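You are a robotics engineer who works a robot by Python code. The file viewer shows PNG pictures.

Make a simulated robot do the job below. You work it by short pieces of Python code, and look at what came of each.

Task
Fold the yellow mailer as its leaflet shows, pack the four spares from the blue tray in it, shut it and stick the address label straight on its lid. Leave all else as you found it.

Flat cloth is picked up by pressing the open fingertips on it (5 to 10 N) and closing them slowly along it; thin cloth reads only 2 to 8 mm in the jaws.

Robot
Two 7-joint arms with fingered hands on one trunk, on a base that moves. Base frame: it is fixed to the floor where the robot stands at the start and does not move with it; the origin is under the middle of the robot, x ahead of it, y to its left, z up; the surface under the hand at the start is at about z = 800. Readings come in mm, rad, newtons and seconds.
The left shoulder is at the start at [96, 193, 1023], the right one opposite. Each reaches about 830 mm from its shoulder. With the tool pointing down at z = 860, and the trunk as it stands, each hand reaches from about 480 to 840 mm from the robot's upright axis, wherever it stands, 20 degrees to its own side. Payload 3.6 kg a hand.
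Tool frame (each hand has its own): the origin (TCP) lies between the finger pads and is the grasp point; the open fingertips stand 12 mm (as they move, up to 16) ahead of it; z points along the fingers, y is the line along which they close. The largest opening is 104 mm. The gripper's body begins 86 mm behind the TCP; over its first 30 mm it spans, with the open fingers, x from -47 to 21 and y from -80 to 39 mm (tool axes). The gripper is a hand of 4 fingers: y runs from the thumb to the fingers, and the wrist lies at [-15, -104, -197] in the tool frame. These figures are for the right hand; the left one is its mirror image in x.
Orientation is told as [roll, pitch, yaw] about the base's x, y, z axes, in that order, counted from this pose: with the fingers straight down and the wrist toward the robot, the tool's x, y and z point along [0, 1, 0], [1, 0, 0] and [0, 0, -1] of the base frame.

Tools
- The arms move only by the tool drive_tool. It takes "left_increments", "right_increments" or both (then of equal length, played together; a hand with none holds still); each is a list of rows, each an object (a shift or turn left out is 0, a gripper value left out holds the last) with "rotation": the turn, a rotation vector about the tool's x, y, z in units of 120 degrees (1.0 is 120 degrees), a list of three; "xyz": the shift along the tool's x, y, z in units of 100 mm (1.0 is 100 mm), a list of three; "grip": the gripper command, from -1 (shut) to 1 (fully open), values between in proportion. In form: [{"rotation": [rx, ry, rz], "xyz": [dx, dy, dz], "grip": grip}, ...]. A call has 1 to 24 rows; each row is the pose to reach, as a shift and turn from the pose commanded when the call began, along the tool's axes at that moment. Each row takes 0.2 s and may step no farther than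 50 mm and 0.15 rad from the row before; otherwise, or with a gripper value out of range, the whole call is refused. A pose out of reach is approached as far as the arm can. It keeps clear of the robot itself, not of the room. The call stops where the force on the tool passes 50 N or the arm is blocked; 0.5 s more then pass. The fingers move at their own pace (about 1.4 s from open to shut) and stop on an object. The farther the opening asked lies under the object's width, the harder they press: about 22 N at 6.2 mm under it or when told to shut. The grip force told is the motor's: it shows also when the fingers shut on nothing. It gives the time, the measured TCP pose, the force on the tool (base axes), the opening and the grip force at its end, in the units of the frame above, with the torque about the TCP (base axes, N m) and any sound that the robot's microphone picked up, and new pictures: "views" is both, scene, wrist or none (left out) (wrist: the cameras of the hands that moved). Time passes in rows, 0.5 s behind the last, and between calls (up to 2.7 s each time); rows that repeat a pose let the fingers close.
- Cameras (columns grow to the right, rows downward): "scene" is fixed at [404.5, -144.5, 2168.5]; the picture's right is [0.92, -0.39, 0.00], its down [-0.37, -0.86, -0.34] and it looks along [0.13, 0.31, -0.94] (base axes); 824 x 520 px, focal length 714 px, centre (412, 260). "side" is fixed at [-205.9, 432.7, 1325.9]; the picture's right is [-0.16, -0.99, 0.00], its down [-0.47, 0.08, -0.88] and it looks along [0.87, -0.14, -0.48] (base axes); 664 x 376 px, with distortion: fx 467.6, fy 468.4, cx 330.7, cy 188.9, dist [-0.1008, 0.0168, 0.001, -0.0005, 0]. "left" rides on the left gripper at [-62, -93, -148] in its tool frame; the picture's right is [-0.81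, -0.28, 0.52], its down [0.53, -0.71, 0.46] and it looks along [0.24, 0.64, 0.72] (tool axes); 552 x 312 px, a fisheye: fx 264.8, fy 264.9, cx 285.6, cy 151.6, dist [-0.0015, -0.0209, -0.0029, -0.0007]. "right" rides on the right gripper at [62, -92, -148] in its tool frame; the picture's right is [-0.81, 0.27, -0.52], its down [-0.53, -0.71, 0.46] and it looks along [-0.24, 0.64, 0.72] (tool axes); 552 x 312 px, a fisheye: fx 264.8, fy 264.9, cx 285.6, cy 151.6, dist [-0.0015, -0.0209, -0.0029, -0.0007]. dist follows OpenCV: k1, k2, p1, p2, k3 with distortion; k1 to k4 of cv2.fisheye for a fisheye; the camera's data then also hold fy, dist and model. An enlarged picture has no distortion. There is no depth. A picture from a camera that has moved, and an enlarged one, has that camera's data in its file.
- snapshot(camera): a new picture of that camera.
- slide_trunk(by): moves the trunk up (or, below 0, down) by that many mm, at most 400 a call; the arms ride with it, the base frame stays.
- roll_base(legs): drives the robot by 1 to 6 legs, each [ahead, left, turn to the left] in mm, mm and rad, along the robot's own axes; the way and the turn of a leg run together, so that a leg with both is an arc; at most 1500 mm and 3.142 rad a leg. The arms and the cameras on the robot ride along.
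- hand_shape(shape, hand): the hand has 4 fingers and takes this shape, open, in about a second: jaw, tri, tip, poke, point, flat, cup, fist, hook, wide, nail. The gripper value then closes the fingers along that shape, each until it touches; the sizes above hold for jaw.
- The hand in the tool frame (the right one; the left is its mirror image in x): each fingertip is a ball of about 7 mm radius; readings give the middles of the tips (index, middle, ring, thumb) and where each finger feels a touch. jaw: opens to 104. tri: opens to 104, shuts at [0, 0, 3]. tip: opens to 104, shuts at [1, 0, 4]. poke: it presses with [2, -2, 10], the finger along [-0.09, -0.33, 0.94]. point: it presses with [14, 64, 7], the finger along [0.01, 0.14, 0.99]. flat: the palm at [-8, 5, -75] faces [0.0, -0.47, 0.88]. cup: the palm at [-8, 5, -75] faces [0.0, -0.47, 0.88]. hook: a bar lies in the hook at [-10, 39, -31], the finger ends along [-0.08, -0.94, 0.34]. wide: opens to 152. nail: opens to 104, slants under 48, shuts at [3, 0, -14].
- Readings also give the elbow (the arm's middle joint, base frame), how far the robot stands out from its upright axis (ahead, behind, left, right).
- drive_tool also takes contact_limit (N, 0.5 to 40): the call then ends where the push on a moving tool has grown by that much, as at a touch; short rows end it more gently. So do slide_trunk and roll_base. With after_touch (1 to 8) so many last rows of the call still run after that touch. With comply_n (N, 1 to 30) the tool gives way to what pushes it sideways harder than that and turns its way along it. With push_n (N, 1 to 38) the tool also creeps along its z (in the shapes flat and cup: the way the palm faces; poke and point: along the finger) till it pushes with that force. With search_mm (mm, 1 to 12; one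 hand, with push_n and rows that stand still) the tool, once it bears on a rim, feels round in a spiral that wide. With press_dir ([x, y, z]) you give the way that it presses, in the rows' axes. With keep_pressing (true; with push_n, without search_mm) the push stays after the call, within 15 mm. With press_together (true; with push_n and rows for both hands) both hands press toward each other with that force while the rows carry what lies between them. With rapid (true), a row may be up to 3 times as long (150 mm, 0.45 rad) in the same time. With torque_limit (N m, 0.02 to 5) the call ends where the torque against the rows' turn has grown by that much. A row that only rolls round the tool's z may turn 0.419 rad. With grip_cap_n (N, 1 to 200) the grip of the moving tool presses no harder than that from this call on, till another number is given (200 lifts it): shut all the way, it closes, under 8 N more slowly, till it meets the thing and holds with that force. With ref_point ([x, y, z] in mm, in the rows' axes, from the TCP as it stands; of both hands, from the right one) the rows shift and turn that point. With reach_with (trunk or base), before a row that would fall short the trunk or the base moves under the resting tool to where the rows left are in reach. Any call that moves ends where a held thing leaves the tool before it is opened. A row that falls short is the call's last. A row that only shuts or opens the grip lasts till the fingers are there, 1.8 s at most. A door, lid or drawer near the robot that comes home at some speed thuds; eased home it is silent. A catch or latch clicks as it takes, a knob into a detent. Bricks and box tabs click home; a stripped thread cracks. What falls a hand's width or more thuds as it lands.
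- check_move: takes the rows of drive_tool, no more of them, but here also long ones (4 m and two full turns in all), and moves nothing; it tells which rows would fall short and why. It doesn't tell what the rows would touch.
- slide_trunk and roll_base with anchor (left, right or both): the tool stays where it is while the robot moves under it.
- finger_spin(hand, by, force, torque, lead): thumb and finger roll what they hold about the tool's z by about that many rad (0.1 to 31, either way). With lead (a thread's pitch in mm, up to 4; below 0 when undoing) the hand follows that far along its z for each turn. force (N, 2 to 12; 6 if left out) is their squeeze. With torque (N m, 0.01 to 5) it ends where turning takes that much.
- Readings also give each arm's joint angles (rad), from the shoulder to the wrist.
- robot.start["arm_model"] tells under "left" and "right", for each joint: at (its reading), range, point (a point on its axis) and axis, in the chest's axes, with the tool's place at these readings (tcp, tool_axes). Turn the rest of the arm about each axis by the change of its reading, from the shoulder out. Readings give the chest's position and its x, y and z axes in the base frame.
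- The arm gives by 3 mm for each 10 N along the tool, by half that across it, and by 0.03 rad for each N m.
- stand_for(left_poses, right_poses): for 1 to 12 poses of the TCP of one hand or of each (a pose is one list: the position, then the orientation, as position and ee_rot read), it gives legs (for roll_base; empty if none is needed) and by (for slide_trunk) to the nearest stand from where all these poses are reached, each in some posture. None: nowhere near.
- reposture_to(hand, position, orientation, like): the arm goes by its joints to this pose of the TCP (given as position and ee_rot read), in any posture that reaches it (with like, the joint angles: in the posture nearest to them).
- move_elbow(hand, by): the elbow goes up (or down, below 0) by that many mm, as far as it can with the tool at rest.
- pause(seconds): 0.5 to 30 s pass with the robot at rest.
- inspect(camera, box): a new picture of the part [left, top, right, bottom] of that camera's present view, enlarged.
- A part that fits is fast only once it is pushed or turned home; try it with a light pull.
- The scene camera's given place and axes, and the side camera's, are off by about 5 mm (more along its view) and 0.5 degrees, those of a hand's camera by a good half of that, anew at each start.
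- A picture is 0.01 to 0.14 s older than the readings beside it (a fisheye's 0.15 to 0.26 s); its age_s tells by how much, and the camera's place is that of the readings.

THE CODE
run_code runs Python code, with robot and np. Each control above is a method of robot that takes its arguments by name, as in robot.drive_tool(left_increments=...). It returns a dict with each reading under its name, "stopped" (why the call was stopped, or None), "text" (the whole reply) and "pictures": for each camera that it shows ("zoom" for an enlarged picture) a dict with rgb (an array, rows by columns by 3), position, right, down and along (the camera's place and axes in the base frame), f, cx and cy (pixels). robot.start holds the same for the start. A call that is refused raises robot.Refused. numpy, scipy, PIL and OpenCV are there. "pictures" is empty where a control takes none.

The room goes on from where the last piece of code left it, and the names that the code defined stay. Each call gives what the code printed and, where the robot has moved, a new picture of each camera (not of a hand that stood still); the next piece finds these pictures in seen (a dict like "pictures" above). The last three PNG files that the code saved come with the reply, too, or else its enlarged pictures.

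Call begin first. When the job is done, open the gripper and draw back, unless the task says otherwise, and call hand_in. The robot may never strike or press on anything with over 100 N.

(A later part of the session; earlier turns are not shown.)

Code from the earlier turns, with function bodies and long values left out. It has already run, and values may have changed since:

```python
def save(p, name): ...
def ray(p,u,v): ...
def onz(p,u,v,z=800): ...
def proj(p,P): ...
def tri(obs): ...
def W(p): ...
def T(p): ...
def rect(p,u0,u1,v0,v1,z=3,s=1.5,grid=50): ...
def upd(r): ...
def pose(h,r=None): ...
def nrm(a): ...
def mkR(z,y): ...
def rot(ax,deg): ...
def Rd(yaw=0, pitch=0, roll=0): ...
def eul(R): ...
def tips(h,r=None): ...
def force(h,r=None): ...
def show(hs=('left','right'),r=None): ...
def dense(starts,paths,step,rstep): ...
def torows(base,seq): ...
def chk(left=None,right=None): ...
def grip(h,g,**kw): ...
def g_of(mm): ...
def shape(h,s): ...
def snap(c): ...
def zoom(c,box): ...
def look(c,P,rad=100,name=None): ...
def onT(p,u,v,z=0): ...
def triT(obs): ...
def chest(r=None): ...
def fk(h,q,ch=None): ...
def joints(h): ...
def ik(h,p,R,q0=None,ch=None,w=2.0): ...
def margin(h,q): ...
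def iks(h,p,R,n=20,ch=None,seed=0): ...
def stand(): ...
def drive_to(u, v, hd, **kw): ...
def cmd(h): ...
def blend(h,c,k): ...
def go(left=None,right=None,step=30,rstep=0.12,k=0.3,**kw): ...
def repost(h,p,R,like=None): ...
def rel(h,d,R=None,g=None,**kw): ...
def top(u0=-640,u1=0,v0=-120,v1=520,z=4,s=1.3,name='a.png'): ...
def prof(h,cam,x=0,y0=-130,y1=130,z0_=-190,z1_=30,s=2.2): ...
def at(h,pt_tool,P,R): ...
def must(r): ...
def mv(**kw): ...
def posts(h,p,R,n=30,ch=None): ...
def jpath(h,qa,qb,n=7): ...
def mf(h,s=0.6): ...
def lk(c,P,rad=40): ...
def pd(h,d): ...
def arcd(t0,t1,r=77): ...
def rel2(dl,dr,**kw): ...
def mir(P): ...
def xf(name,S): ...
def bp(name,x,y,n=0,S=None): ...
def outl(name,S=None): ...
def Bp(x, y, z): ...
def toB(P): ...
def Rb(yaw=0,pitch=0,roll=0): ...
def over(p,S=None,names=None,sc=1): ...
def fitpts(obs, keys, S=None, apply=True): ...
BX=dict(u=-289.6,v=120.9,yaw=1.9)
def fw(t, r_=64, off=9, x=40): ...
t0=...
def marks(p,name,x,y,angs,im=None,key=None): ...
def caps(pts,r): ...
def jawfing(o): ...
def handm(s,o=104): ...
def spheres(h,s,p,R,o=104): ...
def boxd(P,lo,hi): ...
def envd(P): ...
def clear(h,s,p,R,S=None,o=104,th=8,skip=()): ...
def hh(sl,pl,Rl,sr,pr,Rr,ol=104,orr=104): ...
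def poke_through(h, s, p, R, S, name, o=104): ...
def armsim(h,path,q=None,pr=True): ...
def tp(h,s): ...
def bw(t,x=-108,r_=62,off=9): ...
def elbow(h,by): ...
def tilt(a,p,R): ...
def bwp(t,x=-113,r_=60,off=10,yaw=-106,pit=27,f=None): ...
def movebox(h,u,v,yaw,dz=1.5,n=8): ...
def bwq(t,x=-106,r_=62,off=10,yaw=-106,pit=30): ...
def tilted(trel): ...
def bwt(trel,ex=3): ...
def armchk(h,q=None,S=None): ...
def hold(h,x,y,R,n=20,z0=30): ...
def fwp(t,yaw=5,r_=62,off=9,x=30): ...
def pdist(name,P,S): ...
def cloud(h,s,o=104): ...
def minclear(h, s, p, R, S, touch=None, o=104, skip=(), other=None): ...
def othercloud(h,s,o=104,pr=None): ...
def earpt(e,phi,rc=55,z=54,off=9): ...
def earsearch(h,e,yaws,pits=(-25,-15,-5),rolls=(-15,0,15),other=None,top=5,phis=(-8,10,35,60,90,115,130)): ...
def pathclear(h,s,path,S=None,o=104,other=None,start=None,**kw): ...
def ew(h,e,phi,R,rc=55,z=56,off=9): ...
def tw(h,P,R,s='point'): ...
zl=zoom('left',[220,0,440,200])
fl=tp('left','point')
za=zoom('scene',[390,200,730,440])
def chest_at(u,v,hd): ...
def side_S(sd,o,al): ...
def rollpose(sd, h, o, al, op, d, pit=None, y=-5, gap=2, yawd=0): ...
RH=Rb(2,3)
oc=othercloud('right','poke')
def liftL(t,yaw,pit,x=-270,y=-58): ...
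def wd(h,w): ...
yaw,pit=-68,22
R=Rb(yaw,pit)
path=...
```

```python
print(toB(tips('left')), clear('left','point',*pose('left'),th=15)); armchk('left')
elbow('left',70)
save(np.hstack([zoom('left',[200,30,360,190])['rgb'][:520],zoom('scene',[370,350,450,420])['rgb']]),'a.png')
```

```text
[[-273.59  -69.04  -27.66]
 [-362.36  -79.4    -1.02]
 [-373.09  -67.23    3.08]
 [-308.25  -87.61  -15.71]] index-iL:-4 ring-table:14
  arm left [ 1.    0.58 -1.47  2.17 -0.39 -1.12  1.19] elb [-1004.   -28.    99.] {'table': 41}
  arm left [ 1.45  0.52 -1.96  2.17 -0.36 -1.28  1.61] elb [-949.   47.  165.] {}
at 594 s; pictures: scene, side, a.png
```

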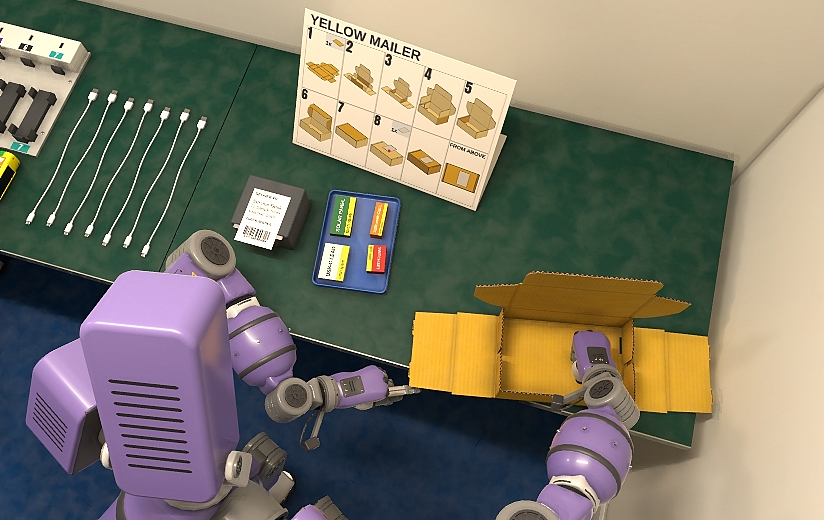

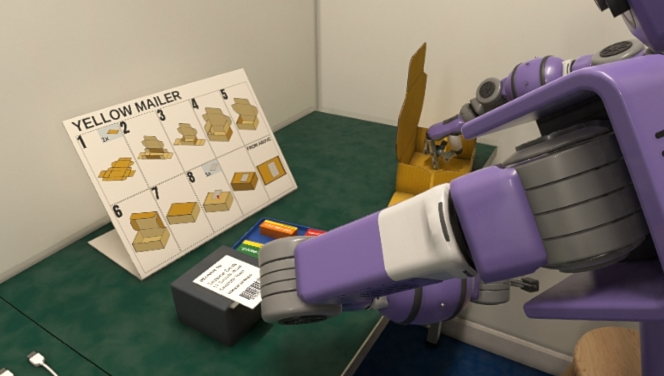

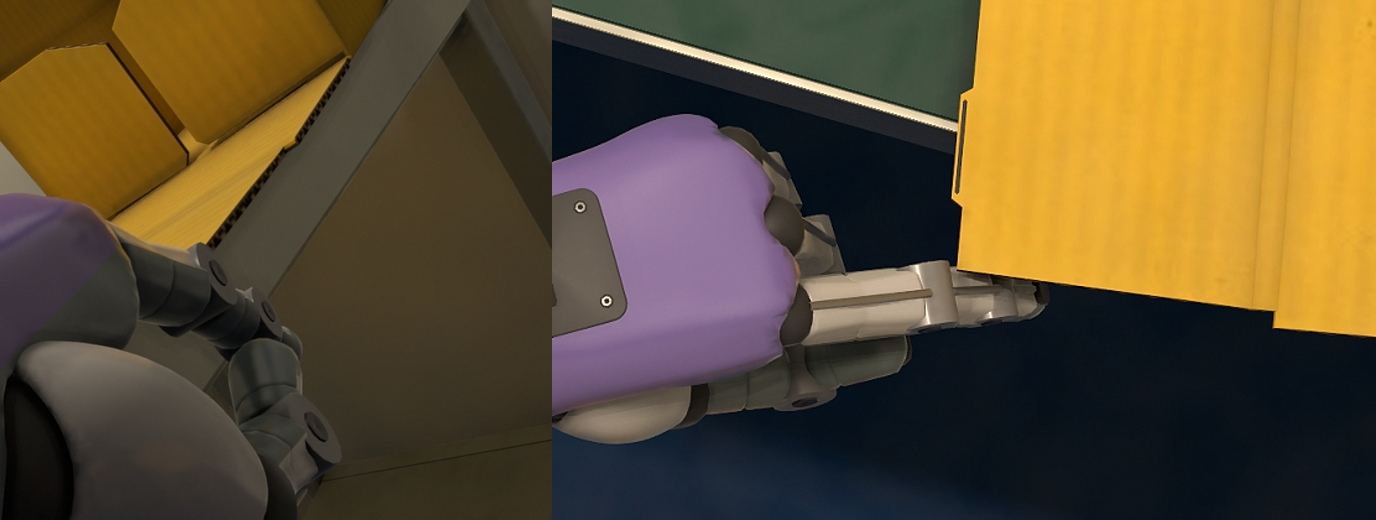

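```python
for yaw,pit in ((-60,48),(-65,48),(-60,40),(-55,45)):
    R=Rb(yaw,pit)
    path=[tw('left',(-278,-90,-27),Rb(-68,22)),tw('left',(-272,-92,-24),R),tw('left',(-268,-60,-22),R)]
    def lw(t): return liftL(t,yaw-t*0.15,pit-t*0.1,-268+t*0.05,-60+t*0.2)
    full=path+[lw(t) for t in (0,20,45,70,98)]
    print(yaw,pit,[wd('left',w) for w in full],pathclear('left','point',path[1:],other=oc,start=path[0]),clear('left','point',*path[-1],th=15),chk(left=full)[:120].split('\n')[0])
    print('   ',[clear('left','point',*lw(t),side_S('L',t,0),th=5) for t in (0,30,60,90)])
armsim('left',full);
```

```text
-60 48 [326, 414, 413, 400, 352, 322, 334, 385] (3.3, 'index', 'iL', 10, 11) index-iL:3 index-table:14 every row is in reach
    ['index-iL:-9', 'index-iL:-1', 'index-iL:0', 'index-iL:0']
-65 48 [326, 410, 410, 397, 350, 322, 335, 389] (3.7, 'index', 'iL', 10, 11) index-iL:4 index-table:14 ring-table:10 every row is in reach
    ['index-iL:-9', 'index-iL:-1', 'index-iL:0', 'index-iL:0']
-60 40 [326, 384, 384, 371, 326, 303, 323, 381] (-0.5, 'index', 'iL', 9, 10) index-iL:-0 index-table:14 every row is in reach
    ['index-iL:-9', 'index-iL:-4', 'index-iL:0', 'index-iL:0']
-55 45 [326, 410, 407, 395, 347, 317, 330, 382] (1.5, 'index', 'iL', 10, 11) index-iL:2 index-table:14 every row is in reach
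    ['index-iL:-8', 'index-iL:-2', 'index-iL:0', 'index-iL:0']
   e0 [ 1.41  0.49 -1.97  2.2  -0.39 -1.35  1.6 ] m0.32 elb [-943.   39.  154.] {}
   e0 [ 1.2   0.28 -2.06  1.84 -0.92 -1.63  1.86] m0.37 elb [-906.  -21.   96.] {'table': 39}
   e0 [ 1.25  0.34 -2.05  1.85 -0.89 -1.57  1.89] m0.43 elb [-917.   -3.  109.] {'table': 39}
   e0 [ 1.27  0.35 -2.04  1.91 -0.88 -1.59  1.85] m0.42 elb [-918.    1.  113.] {}
   e0 [ 1.38  0.41 -2.    2.11 -0.77 -1.57  1.74] m0.40 elb [-924.   28.  140.] {}
   e0 [ 1.52  0.42 -1.9   2.23 -0.54 -1.51  1.63] m0.28 elb [-912.   53.  176.] {}
   e0 [ 1.65  0.37 -1.78  2.18 -0.29 -1.39  1.57] m0.34 elb [-886.   69.  210.] {}
   e0 [ 1.75  0.27 -1.7   1.96 -0.09 -1.18  1.52] m0.55 elb [-850.   71.  236.] {}
at 594 s; pictures: scene, side
```

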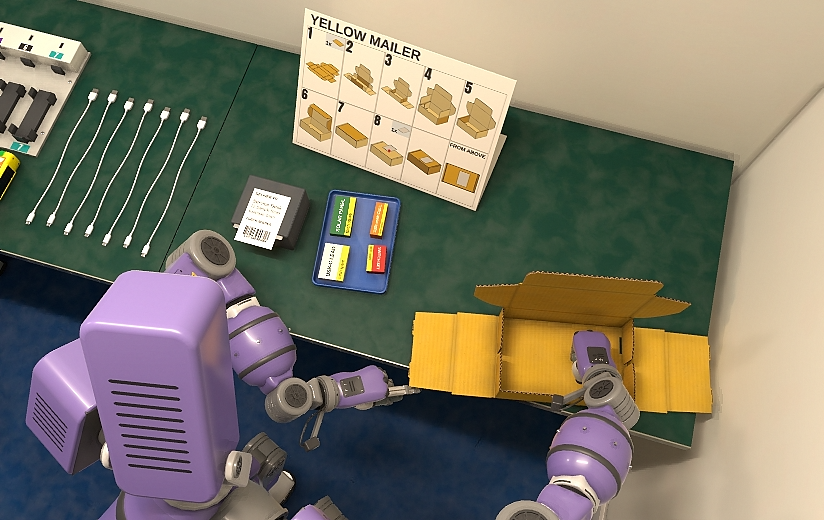

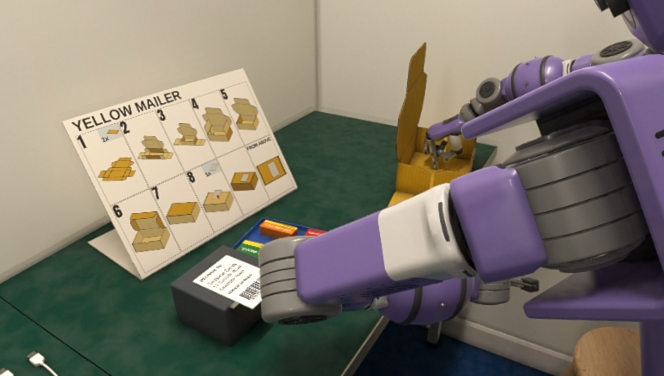

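```python
yaw,pit=-62,49; R=Rb(yaw,pit)
def lw(t): return liftL(t,yaw-t*0.15,pit-t*0.1,-268+t*0.05,-60+t*0.2)
mv(left=[tw('left',(-278,-90,-27),Rb(-68,22)),tw('left',(-272,-92,-24),R)],step=10,contact_limit=4); armchk('left')
mv(left=tw('left',(-268,-58,-23),R),step=6,contact_limit=3); armchk('left')
t0=-7
for t1 in (10,25,45):
    r=go(left=[lw(t) for t in np.linspace(t0,t1,4)[1:]],step=8,contact_limit=6); t0=t1
    print(t1,r['stopped'],force('left'),r.get('left_touch')); must(r)
armchk('left')
za=zoom('scene',[390,260,600,430]); save(over(za,side_S('L',45,0),names=['base','oL','sL','iL']),'a.png')
```

```text
arm left [ 1.18  0.36 -2.05  1.81 -1.07 -1.47  1.92] elb [-932.  -16.   98.] {'table': 37}
  arm left [ 1.24  0.42 -2.04  1.81 -1.05 -1.41  1.97] elb [-940.    1.  113.] {'table': 26}
10 None [-0.14  0.01  0.3 ] [[-15.2, 64.1, -27.4], None, None, None]
25 None [-0.12 -0.49 -0.3 ] [[-15.0, 67.2, -17.4], None, None, None]
45 None [-1.79 -0.81 -1.1 ] [[-18.4, 68.1, 3.4], None, None, None]
  arm left [ 1.52  0.52 -1.92  2.2  -0.68 -1.3   1.7 ] elb [-941.   57.  181.] {}
at 606 s; pictures: scene, left, side, a.png
```

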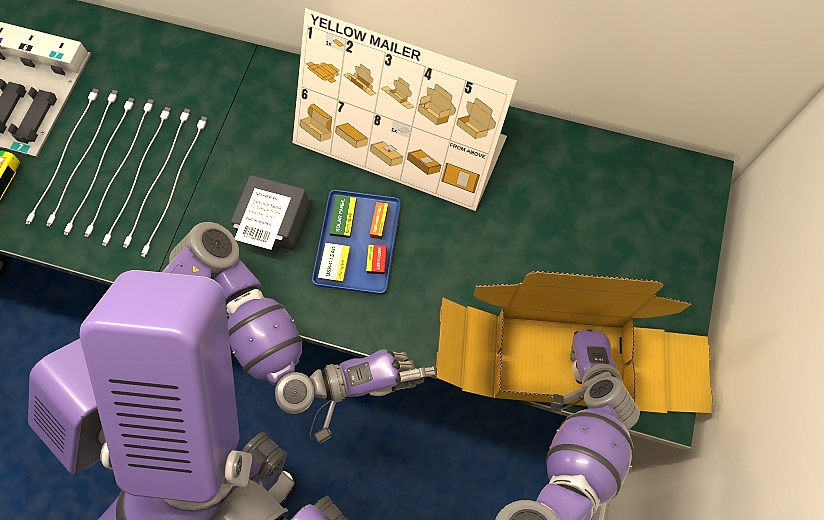

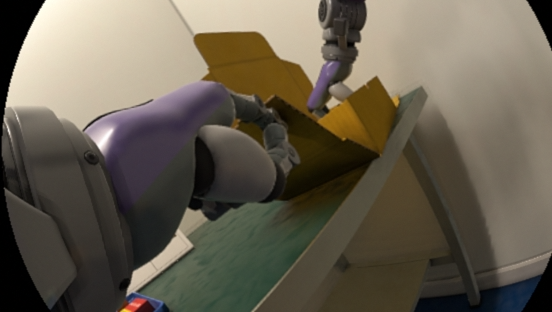

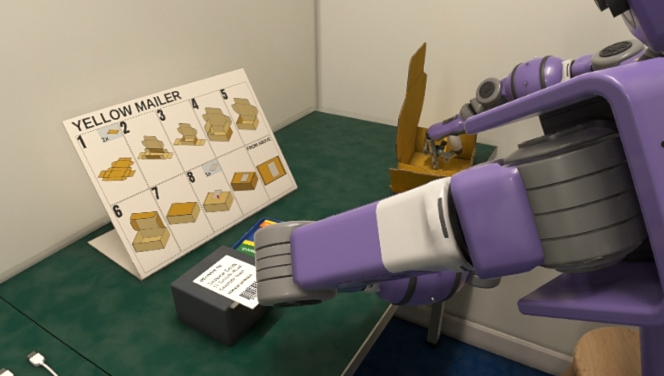

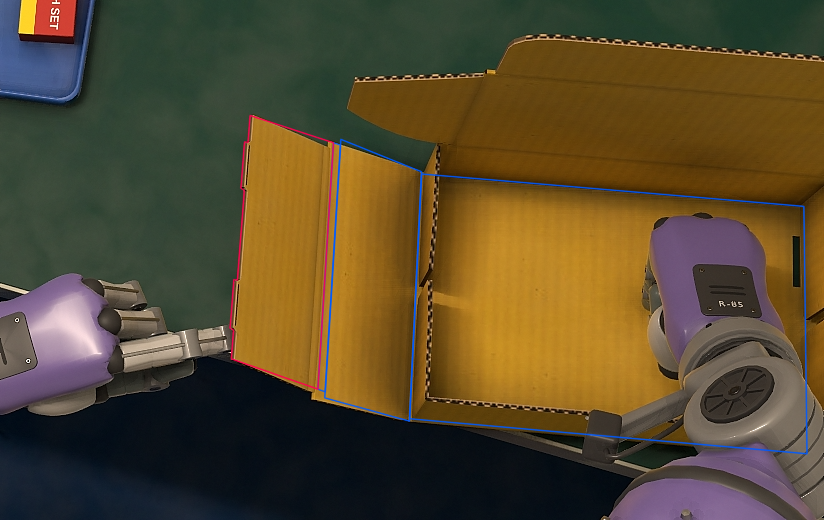

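```python
r=go(left=[lw(t) for t in np.linspace(45,64,4)[1:]],step=8,contact_limit=4); print(r['stopped'],force('left'))
za=zoom('scene',[440,270,540,335]); save(za,'a.png')
zr=look('right',Bp(-170,75,130),70); save(zr,'b.png')
zl=look('left',Bp(-170,75,130),70); save(zl,'c.png')
```

```text
None [-0.66 -0.93 -0.5 ]
Traceback (most recent call last):
  File "code101", line 4, in <module>
    zr=look('right',Bp(-170,75,130),70); save(zr,'b.png')
Refused: -12 is not a number from 0 to 312
at 609 s; pictures: scene, left, side, a.png
```

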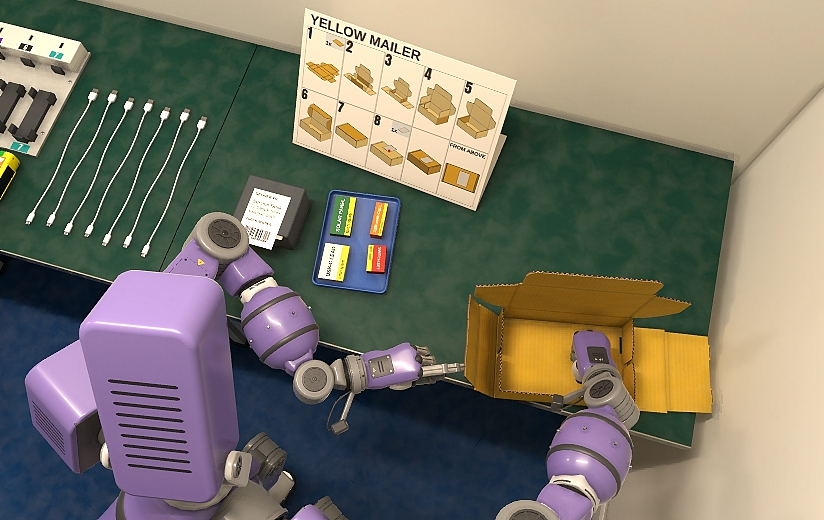

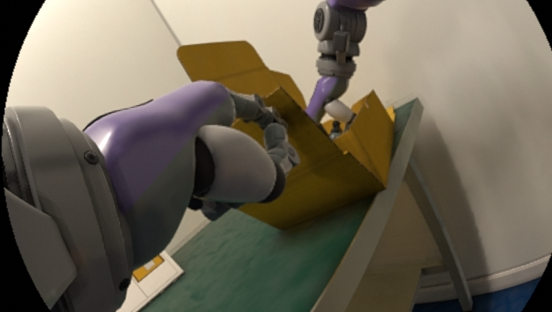

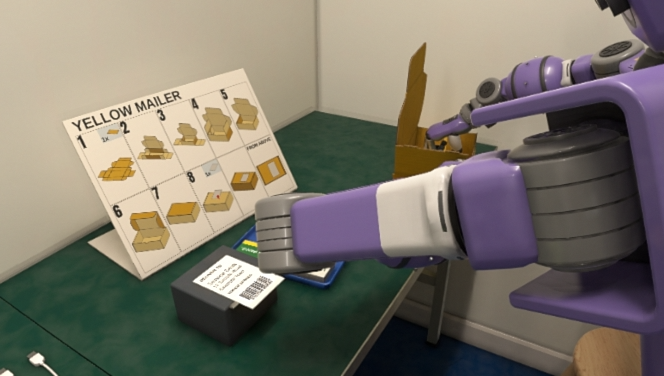

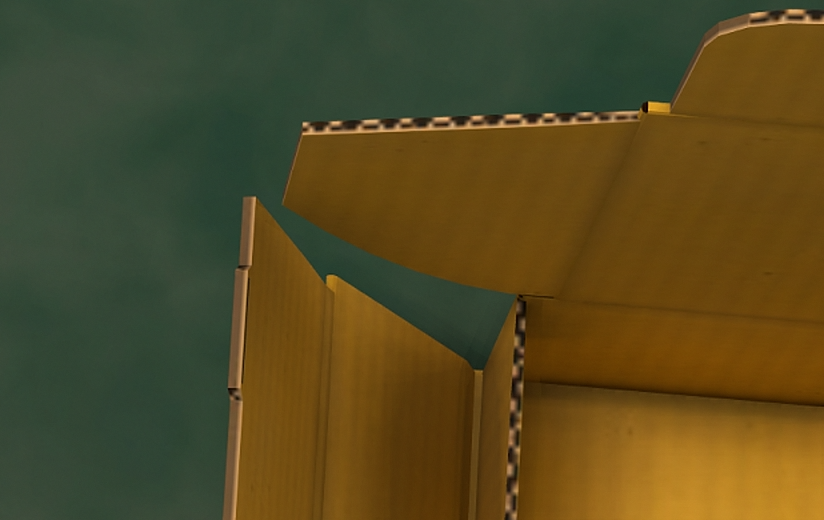

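```python
r=go(left=[lw(t) for t in np.linspace(64,78,5)[1:]],step=3,contact_limit=2.5); print(r['stopped'],mf('left'))
za=zoom('scene',[440,270,540,335]); save(za,'a.png')
```

```text
stopped in row 4 (left hand): the force on the tool changed by as much as was asked; the commanded pose now lies on the row's line, as far along as the tool got [-0.09 -0.2  -0.7 ]
at 610 s; pictures: scene, left, side, a.png
```

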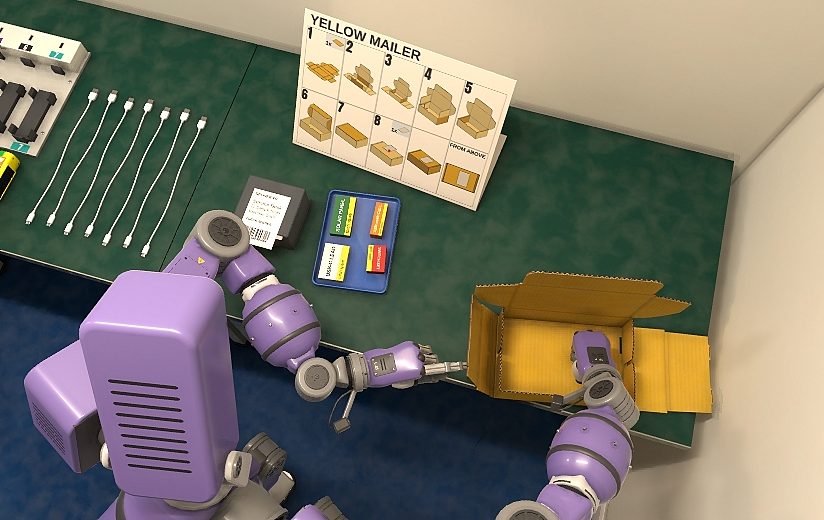

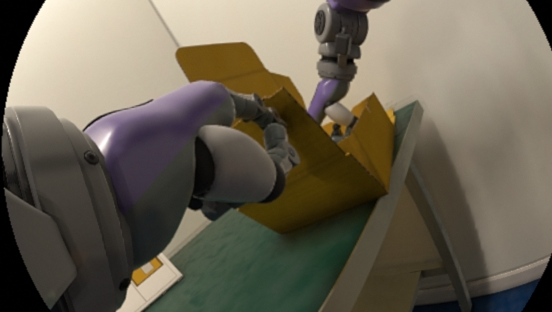

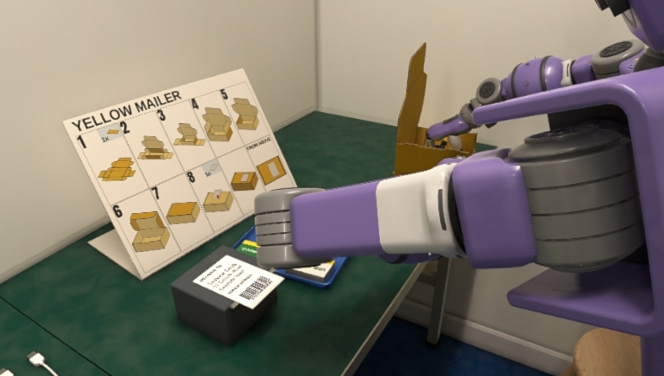

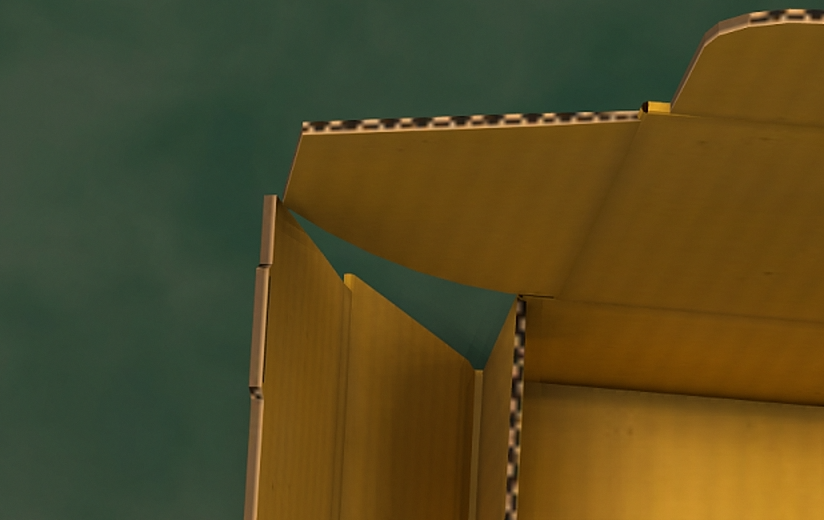

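```python
mv(left=[lw(t) for t in (60,50,40,30)],step=8)
za=zoom('scene',[390,260,600,430]); save(over(za,side_S('L',33,6),names=['base','oL','sL','iL']),'a.png')
BX.update(oL=33,sL=3,iL=3)
RN=Rb(-55,25)
path=[tw('left',(-285,-55,90),Rb(-70,30)),tw('left',(-240,-30,160),Rb(-70,15)),tw('left',(-172,30,190),RN),tw('left',(-160,58,190),RN)]
print(pathclear('left','point',path,other=oc),[wd('left',w) for w in path],chk(left=path+[tw('left',(-160,80,190),RN)])[:150])
```

```text
(7.1, 'index', 'dL', 36, 37) [255, 274, 340, 359] every row is in reach
left fingertips at the last pose, as now bent (base frame): [[674.0, 155.0, 988.0], [584.0, 168.0, 1011.0], [577.0, 182.0, 1015.
at 614 s; pictures: scene, left, side, a.png
```

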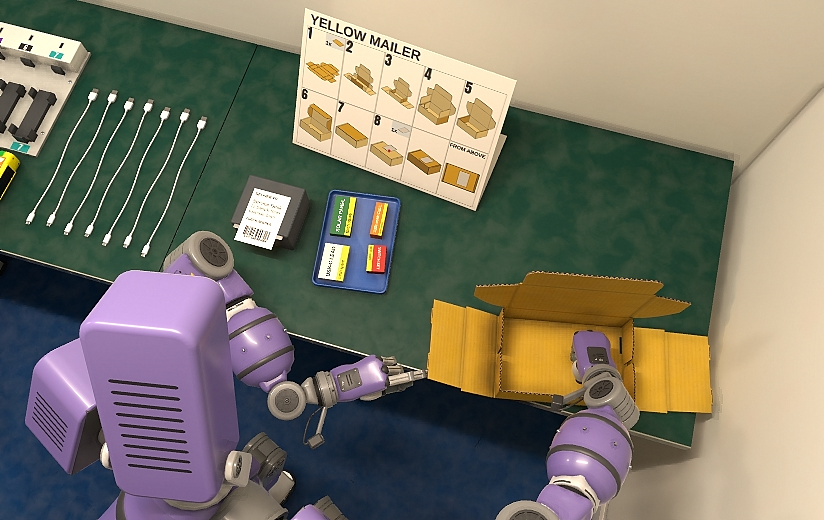

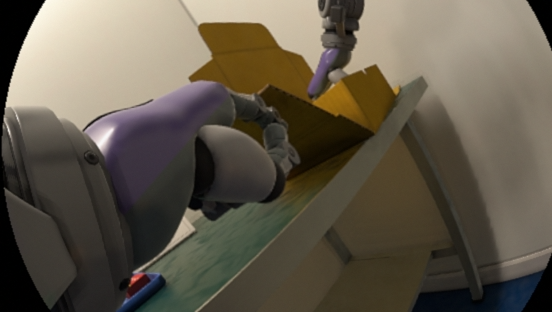

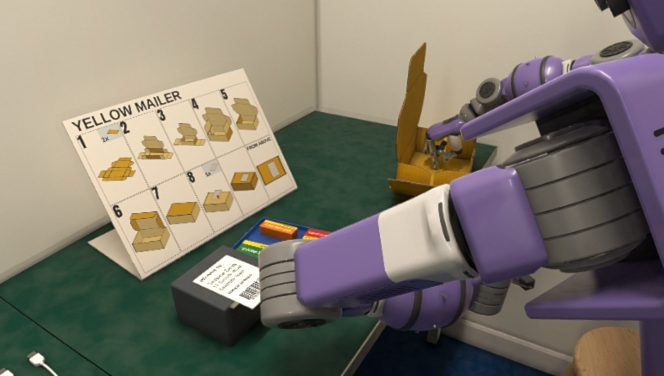

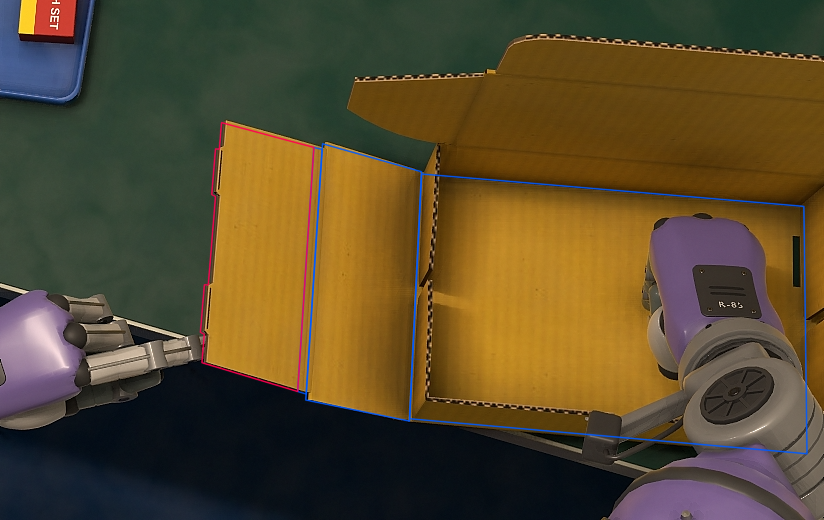

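```python
BX.update(sL=4,iL=4)
mv(left=[tw('left',(-282,-54,70),Rb(-68,40))]+path[1:3],step=20); mv(left=tw('left',(-160,83,190),RN),step=3,contact_limit=4); show('left')
mv(left=tw('left',(-172,35,190),RN))
za=zoom('scene',[440,240,700,410]); save(over(za,dict(BX,B=87.5,lid=0)),'a.png')
```

```text
L p [-497.32  108.37  161.  ] z [0.29, 0.31, -0.91] y [0.63, 0.65, 0.42] F [-0.7   0.07  0.5 ] open 0.0 gf 0.1 elb [-900.  102.  308.]
  > right_touch: [[5.6, 3.1, 9.9], -, -, -]
at 622 s; pictures: scene, left, side, a.png
```

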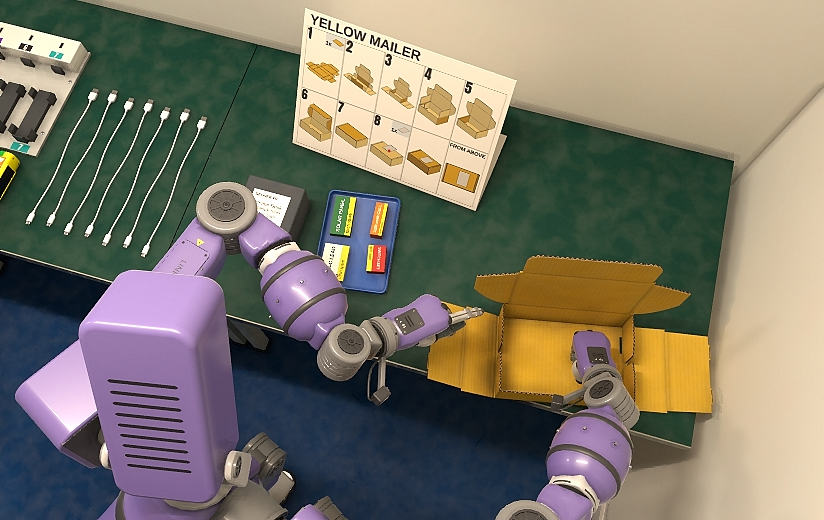

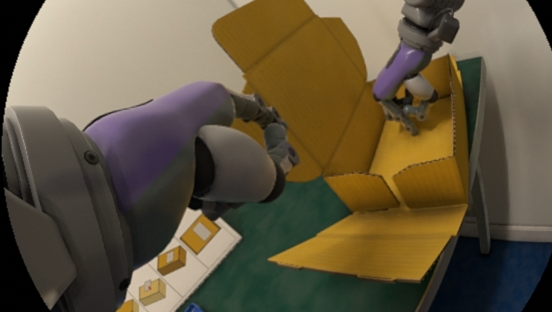

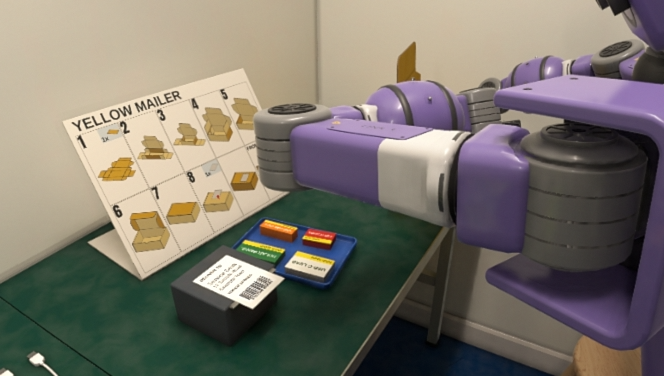

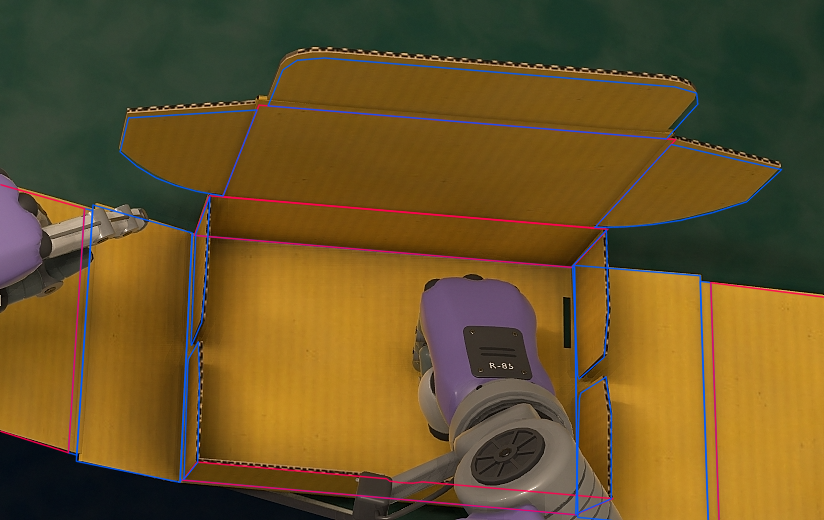

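```python
BX.update(B=87.5,lid=-1.5)
seq=[(27,8,72,52),(45,10,72,52),(60,12,72,52),(75,14,72,52),(88,16,72,52),(90,30,72,52),(90,45,72,52),(90,60,72,None),(90,75,68,None),(90,90,63,None),(90,105,58,None),(90,120,52,None),(90,135,44,None),(90,145,37,None),(90,155,29,None),(90,165,21,None),(90,172,15,None),(90,180,10,None)]
WP=[]
for o,al,op,pit in seq:
    p,R,pit,Tt,Pf=rollpose('L','left',o,al,op,52,pit); WP.append((p,R,g_of(op)))
    print(o,al,op,'pit',pit,'thumb',Tt.round(0),'fing',Pf.round(0),'wd',wd('left',(p,R)),minclear('left','jaw',p,R,side_S('L',max(o,33),al),o=op,skip=('iL','oL','sL','eFL','eBL'),other=oc))
p,R,_=WP[0]
app=[(Bp(-250,10,150),Rb(-75,20)),(p+Bp(-45,0,45)-Bp(0,0,0),Rb(-90,40)),(p+Bp(-35,0,0)-Bp(0,0,0),R),(p,R)]
print([wd('left',w) for w in app],pathclear('left','jaw',app,o=72,other=oc,start=app[0]))
print(chk(left=app+[w[:2] for w in WP[1:]])[:200]); armsim('left',app+[w[:2] for w in WP[2::3]]);
```

```text
27 8 72 pit 52 thumb [-302.   -5.   -2.] fing [-248.    6.   65.] wd 388 (-7.0, 'thumb', 'table')
45 10 72 pit 52 thumb [-275.   -5.   35.] fing [-221.    6.  102.] wd 380 (28.1, 'thumb', 'table')
60 12 72 pit 52 thumb [-245.   -5.   58.] fing [-190.    6.  124.] wd 387 (51.0, 'thumb', 'table')
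75 14 72 pit 52 thumb [-209.   -5.   72.] fing [-154.    6.  138.] wd 406 (53.1, 'ring', 'dL')
88 16 72 pit 52 thumb [-175.   -5.   75.] fing [-121.    6.  141.] wd 430 (52.1, 'palm', 'dL')
90 30 72 pit 52 thumb [-157.   -5.   72.] fing [-103.    6.  138.] wd 446 (48.8, 'palm', 'dL')
90 45 72 pit 52 thumb [-144.   -5.   65.] fing [-90.   6. 131.] wd 459 (47.0, 'palm', 'dL')
90 60 72 pit 52.0 thumb [-133.   -5.   55.] fing [-79.   6. 121.] wd 473 (45.4, 'thumb', 'base')
90 75 68 pit 41.5 thumb [-134.   -5.   56.] fing [-71.   6. 109.] wd 471 (44.4, 'palm', 'dL')
90 90 63 pit 30.5 thumb [-134.   -5.   58.] fing [-66.   6.  96.] wd 478 (43.9, 'palm', 'dL')
90 105 58 pit 20.0 thumb [-134.   -5.   58.] fing [-65.   6.  81.] wd 493 (41.8, 'wrist', 'dL')
90 120 52 pit 8.5 thumb [-133.   -5.   59.] fing [-68.   6.  67.] wd 518 (36.2, 'wrist', 'dL')
90 135 44 pit 2.0 thumb [-132.   -5.   54.] fing [-74.   6.  54.] wd 534 (33.7, 'wrist', 'dL')
90 145 37 pit 2.0 thumb [-131.   -5.   47.] fing [-80.   6.  47.] wd 534 (32.7, 'wrist', 'dL')
90 155 29 pit 2.5 thumb [-130.   -5.   40.] fing [-87.   6.  40.] wd 531 (29.7, 'index', 'base')
90 165 21 pit 3.5 thumb [-130.   -5.   35.] fing [-95.   6.  35.] wd 526 (24.6, 'index', 'base')
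90 172 15 pit 4.0 thumb [-130.   -5.   32.] fing [-101.    6.   32.] wd 522 (22.0, 'index', 'base')
90 180 10 pit 5.0 thumb [-132.   -5.   30.] fing [-108.    6.   30.] wd 516 (19.8, 'index', 'base')
[334, 312, 370, 388] (-7.0, 'thumb', 'table', 19, 25)
every row is in reach
left fingertips at the last pose, as now bent (base frame): [[721.0, 15.0, 839.0], [667.0, 72.0, 891.0], [671.0, 87.0, 895.0], [689.0, 28.0, 863.0]]
   e0 [ 2.    0.59 -1.64  2.16  0.53 -1.02  1.24] m0.35 elb [-941.  102.  319.] {}
   e0 [ 1.33  0.95 -1.42  2.25 -0.29 -0.41  1.29] m0.26 elb [-1076.    33.   208.] {}
   e0 [ 1.21  0.88 -1.51  2.01 -1.44 -0.44  2.27] m0.50 elb [-1065.    18.   175.] {'table': 17}
   e0 [ 1.25  0.77 -1.51  1.94 -1.34 -0.42  2.2 ] m0.58 elb [-1034.    26.   165.] {'table': 17}
   e0 [ 1.53  0.66 -1.63  1.94 -0.91 -0.49  1.96] m0.57 elb [-980.   65.  203.] {}
   e0 [ 1.62  0.41 -1.62  1.67 -0.8  -0.45  1.96] m0.81 elb [-898.   70.  210.] {}
   e0 [ 1.83  0.28 -1.82  1.55 -0.45 -0.44  1.89] m0.68 elb [-850.   79.  260.] {}
   e0 [ 1.97  0.07 -1.74  1.27  1.13 -0.64  0.54] m0.47 elb [-785.   62.  304.] {}
   e0 [ 1.96  0.02 -1.75  1.18  1.24 -0.71  0.43] m0.42 elb [-773.   53.  299.] {}
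   e0 [ 1.93  0.08 -1.75  1.28  1.11 -0.66  0.53] m0.49 elb [-791.   62.  290.] {}
at 622 s; pictures: scene, side
```

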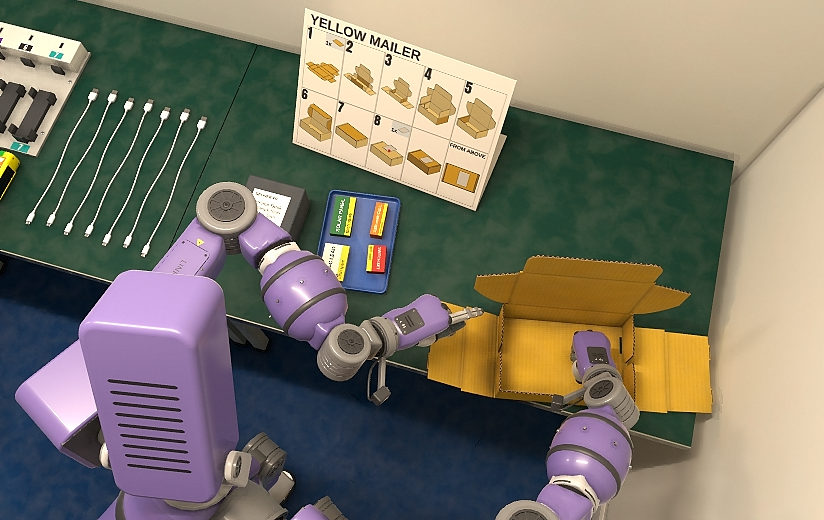

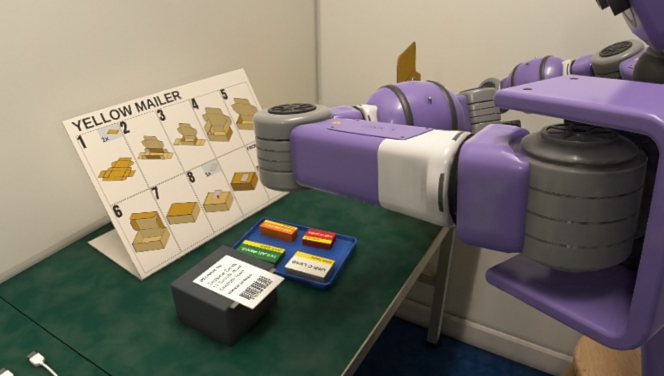

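```python
seq=[(28,8,34,50),(45,10,44,50),(60,12,72,52),(75,14,72,52),(88,16,72,52),(90,30,72,52),(90,45,72,52),(90,60,72,None),(90,75,68,None),(90,90,63,None),(90,105,58,None),(90,120,53,None),(90,135,48,None),(90,145,41,None),(90,155,33,None),(90,165,25,None),(90,172,19,None),(90,180,13,None)]
WP=[]
for o,al,op,pit in seq:
    p,R,pit,Tt,Pf=rollpose('L','left',o,al,op,52,pit); WP.append((p,R,g_of(op)))
    if al>110 or o<50: print(o,al,op,pit,Tt.round(0),Pf.round(0))
p,R,_=WP[0]
app=[(Bp(-260,0,160),Rb(-80,20)),(p+Bp(-50,0,55)-Bp(0,0,0),Rb(-90,42)),(p+Bp(-42,0,5)-Bp(0,0,0),R),(p,R)]
print(pathclear('left','jaw',app,o=34,other=oc,start=app[0]))
mv(left=app[0]); shape('left','jaw'); grip('left',g_of(34))
mv(left=app[1]); armchk('left'); mv(left=app[2:],step=10,contact_limit=4); armchk('left')
for i in (1,2,3,4):
    r=go(left=WP[i],step=8,contact_limit=6); print(seq[i],r['stopped'],force('left'),r['left_opening'],r.get('left_touch')); must(r)
armchk('left')
za=zoom('scene',[440,270,600,410]); save(over(za,side_S('L',88,16),names=['oL','sL','iL']),'a.png')
save(over(look('left',Bp(-123,-50,80),100),side_S('L',88,16),names=['oL','sL','iL']),'b.png')
```

```text
28 8 34 50 [-279.   -5.   31.] [-247.    6.   67.]
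45 10 44 50 [-260.   -5.   58.] [-221.    6.  102.]
90 120 53 13.5 [-134.   -5.   53.] [-68.   6.  67.]
90 135 48 18.5 [-133.   -5.   36.] [-74.   6.  54.]
90 145 41 15.0 [-133.   -5.   34.] [-80.   6.  47.]
90 155 33 9.0 [-134.   -5.   35.] [-87.   6.  40.]
90 165 25 9.5 [-133.   -5.   31.] [-95.   6.  35.]
90 172 19 10.0 [-134.   -5.   29.] [-101.    6.   32.]
90 180 13 22.5 [-134.   -5.   22.] [-108.    6.   30.]
(-1.5, 'middle', 'iL', 23, 24)
  arm left [ 1.43  0.96 -1.47  2.28 -0.3  -0.43  1.36] elb [-1072.    44.   223.] {}
  arm left [ 1.06  0.71 -1.19  1.97 -0.78 -0.23  1.55] elb [-1033.    -1.   132.] {'table': 42}
(45, 10, 44, 50) None [-0.64 -0.01  0.3 ] 42.4 [None, [12.2, 51.8, -8.7], None, None]
(60, 12, 72, 52) None [-0.87 -0.2  -1.3 ] 75.3 [None, [11.2, 61.8, -5.4], None, None]
(75, 14, 72, 52) None [-0.06  0.08 -0.6 ] 73.7 [[-10.1, 46.8, 10.8], None, None, None]
(88, 16, 72, 52) None [-1.65 -0.83 -0.3 ] 75.7 [[-9.6, 46.8, 11.6], None, None, None]
  arm left [ 1.41  0.44 -1.35  1.75 -0.53 -0.33  1.49] elb [-924.   46.  165.] {}
at 640 s; pictures: scene, left, side, a.png, b.png
```

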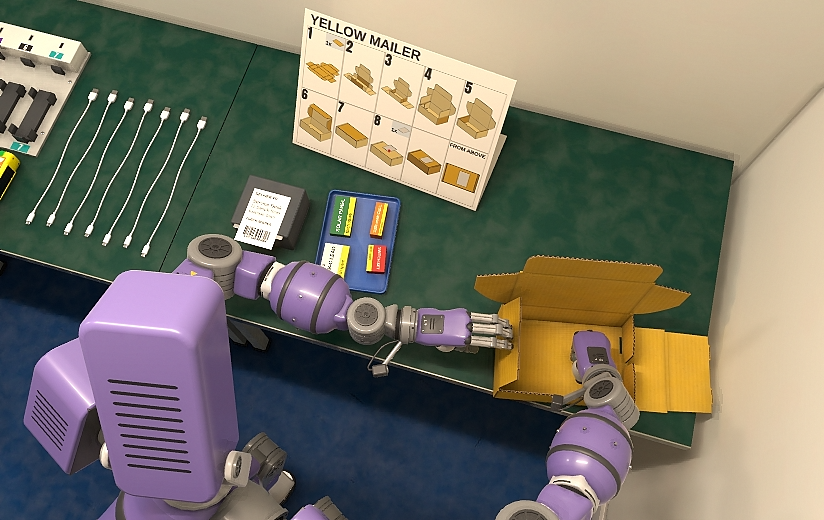

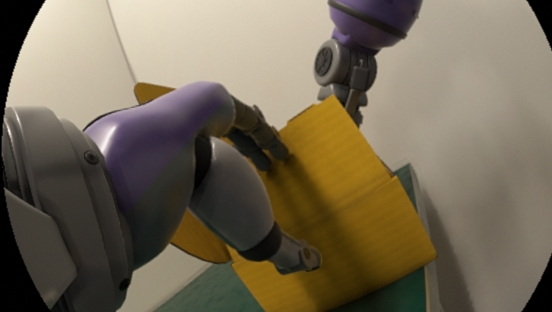

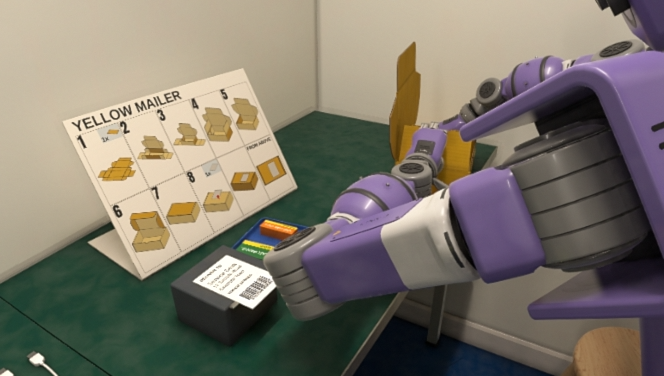

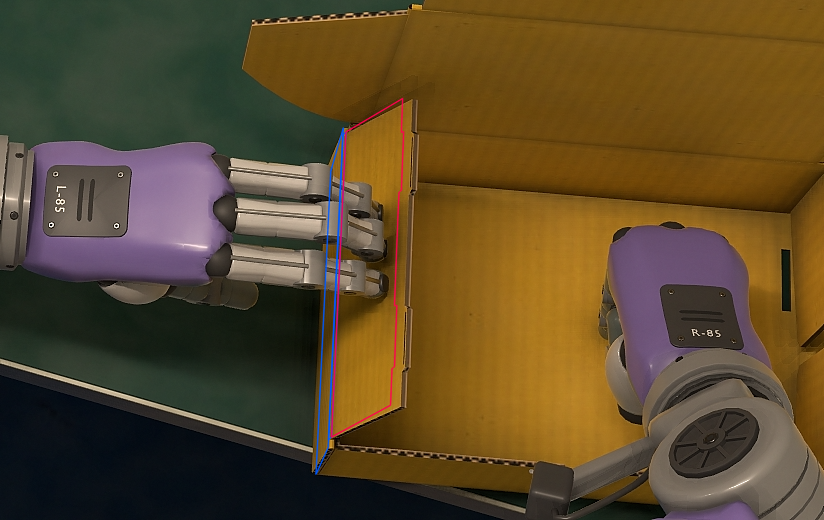

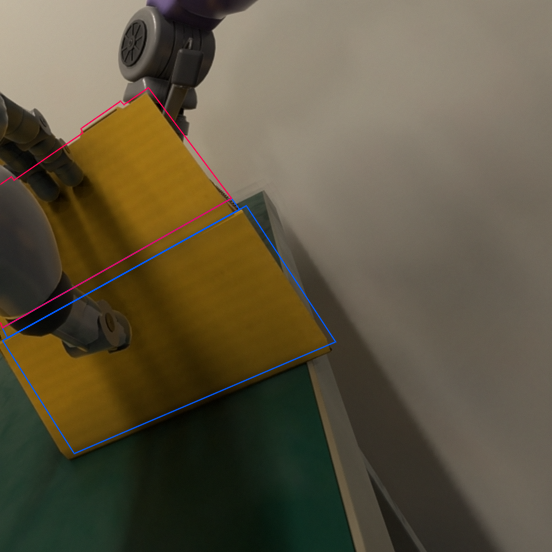

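```python
import inspect as _ins
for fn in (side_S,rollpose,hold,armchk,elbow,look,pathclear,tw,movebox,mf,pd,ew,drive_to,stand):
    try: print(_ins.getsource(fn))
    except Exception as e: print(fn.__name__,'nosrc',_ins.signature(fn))
print(BX); print(seq)
for w in WP: print(np.round(w[0],1), round(w[2],2) if len(w)>2 else None)
print(pose('left'),pose('right'))
```

```text
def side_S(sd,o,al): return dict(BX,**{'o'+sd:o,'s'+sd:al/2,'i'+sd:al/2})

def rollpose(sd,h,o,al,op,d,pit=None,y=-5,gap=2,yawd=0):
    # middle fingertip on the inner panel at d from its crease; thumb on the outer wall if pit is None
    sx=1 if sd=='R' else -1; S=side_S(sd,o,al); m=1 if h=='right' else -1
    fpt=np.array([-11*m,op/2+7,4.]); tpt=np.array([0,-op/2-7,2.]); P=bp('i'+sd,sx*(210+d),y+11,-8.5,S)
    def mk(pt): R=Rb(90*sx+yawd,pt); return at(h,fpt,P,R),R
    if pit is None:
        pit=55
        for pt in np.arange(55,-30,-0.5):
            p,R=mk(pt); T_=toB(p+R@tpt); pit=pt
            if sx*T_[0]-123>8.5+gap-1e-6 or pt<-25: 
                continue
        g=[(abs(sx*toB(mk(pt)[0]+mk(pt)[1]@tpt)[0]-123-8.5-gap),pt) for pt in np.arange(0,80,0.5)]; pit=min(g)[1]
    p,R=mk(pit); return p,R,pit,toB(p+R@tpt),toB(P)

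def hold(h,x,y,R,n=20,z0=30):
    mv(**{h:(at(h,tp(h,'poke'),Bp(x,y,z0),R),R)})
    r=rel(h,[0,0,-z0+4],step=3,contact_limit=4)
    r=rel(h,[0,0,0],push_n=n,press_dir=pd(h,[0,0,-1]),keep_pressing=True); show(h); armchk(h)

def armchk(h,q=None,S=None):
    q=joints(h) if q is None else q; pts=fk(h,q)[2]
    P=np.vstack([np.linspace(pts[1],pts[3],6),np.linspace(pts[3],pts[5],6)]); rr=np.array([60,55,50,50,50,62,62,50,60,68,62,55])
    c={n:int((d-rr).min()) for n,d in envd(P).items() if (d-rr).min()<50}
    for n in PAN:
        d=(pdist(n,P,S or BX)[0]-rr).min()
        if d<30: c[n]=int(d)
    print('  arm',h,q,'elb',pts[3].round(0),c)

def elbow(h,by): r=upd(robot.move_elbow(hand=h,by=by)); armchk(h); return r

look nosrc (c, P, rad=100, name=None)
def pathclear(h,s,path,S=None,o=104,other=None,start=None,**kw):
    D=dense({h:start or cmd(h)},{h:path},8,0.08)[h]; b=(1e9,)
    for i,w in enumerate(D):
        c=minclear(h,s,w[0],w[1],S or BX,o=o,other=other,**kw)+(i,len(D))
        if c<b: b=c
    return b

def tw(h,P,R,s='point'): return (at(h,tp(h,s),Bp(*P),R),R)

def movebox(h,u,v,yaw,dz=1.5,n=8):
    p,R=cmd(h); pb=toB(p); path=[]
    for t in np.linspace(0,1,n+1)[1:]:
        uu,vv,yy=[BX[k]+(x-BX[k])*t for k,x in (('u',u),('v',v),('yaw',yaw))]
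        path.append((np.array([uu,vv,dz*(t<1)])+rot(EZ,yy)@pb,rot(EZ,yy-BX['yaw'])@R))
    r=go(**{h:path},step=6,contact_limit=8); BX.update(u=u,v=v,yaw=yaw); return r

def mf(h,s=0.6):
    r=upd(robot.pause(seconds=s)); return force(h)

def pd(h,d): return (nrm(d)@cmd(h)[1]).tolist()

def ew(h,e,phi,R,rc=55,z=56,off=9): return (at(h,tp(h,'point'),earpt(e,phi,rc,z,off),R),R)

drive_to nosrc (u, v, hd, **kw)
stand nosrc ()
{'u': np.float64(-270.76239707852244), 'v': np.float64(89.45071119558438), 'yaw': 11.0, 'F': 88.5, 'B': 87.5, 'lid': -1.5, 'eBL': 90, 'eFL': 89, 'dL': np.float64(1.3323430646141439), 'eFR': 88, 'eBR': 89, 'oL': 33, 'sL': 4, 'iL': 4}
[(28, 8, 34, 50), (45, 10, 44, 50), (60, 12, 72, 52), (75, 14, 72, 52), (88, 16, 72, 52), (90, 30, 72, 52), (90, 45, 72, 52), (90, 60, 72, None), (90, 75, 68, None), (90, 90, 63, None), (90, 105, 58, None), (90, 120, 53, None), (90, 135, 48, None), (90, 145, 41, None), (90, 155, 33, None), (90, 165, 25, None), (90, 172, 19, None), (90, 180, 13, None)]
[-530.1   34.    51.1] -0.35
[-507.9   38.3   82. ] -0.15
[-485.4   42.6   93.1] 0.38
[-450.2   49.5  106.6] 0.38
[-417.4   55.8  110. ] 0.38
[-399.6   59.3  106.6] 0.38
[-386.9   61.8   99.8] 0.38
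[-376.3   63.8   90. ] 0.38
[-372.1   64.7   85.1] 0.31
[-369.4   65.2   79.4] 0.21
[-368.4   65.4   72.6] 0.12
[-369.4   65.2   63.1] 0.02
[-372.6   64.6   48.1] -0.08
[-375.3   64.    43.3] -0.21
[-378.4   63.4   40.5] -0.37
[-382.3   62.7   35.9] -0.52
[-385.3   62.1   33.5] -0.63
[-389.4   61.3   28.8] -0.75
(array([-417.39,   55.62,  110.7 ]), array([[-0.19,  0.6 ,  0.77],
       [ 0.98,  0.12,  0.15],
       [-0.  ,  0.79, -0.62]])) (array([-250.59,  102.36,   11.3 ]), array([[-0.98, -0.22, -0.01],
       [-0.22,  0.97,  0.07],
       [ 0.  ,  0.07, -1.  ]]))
at 640 s; pictures: none, as the robot has not moved
```

```python
for i in (5,6,7):
    r=go(left=WP[i],step=8,contact_limit=6); show('left'); armchk('left')
    if r['stopped']: break
z=look('scene',Bp(-100,0,60),170); save(over(z,side_S('L',90,60),['oL','sL','iL','F','B']),'a.png')
z=look('side',Bp(-100,0,80),170); save(over(z,side_S('L',90,60),['oL','sL','iL','F','B']),'b.png')
```

```text
L p [-397.94   61.67  109.6 ] z [0.78, 0.15, -0.61] y [0.6, 0.12, 0.79] F [-1.06 -0.6   0.6 ] open 74.4 gf 0.1 elb [-904.   44.  156.]
  > left_touch: [[-9.5, 47.6, 11.0], [10.1, 42.7, 12.4], -, -]
  > right_touch: [[4.5, 4.4, 10.1], -, -, -]
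  arm left [ 1.41  0.38 -1.33  1.66 -0.54 -0.3   1.49] elb [-905.   42.  162.] {}
L p [-385.31   62.17   98.8 ] z [0.78, 0.15, -0.61] y [0.6, 0.12, 0.79] F [-1.96 -1.08  1.6 ] open 74.3 gf 0.0 elb [-890.   35.  153.]
  > left_touch: [-, [8.4, 42.5, 11.9], -, -]
  > right_touch: [[5.6, 5.1, 9.7], -, -, -]
  arm left [ 1.38  0.33 -1.31  1.59 -0.57 -0.27  1.48] elb [-893.   34.  154.] {}
L p [-377.87   63.97   90.1 ] z [0.77, 0.15, -0.62] y [0.61, 0.12, 0.79] F [-6.18 -0.65  2.1 ] open 70.6 gf 4.8 elb [-884.   31.  152.]
  > left_touch: [[-7.5, 39.3, 9.1], [9.9, 44.2, 11.7], -, [1.1, -41.1, 6.4]]
  > right_touch: [[4.6, 4.6, 10.6], -, -, -]
  arm left [ 1.38  0.3  -1.31  1.54 -0.63 -0.25  1.53] elb [-885.   30.  150.] {'iL': 26}
at 643 s; pictures: scene, left, side, a.png, b.png
```

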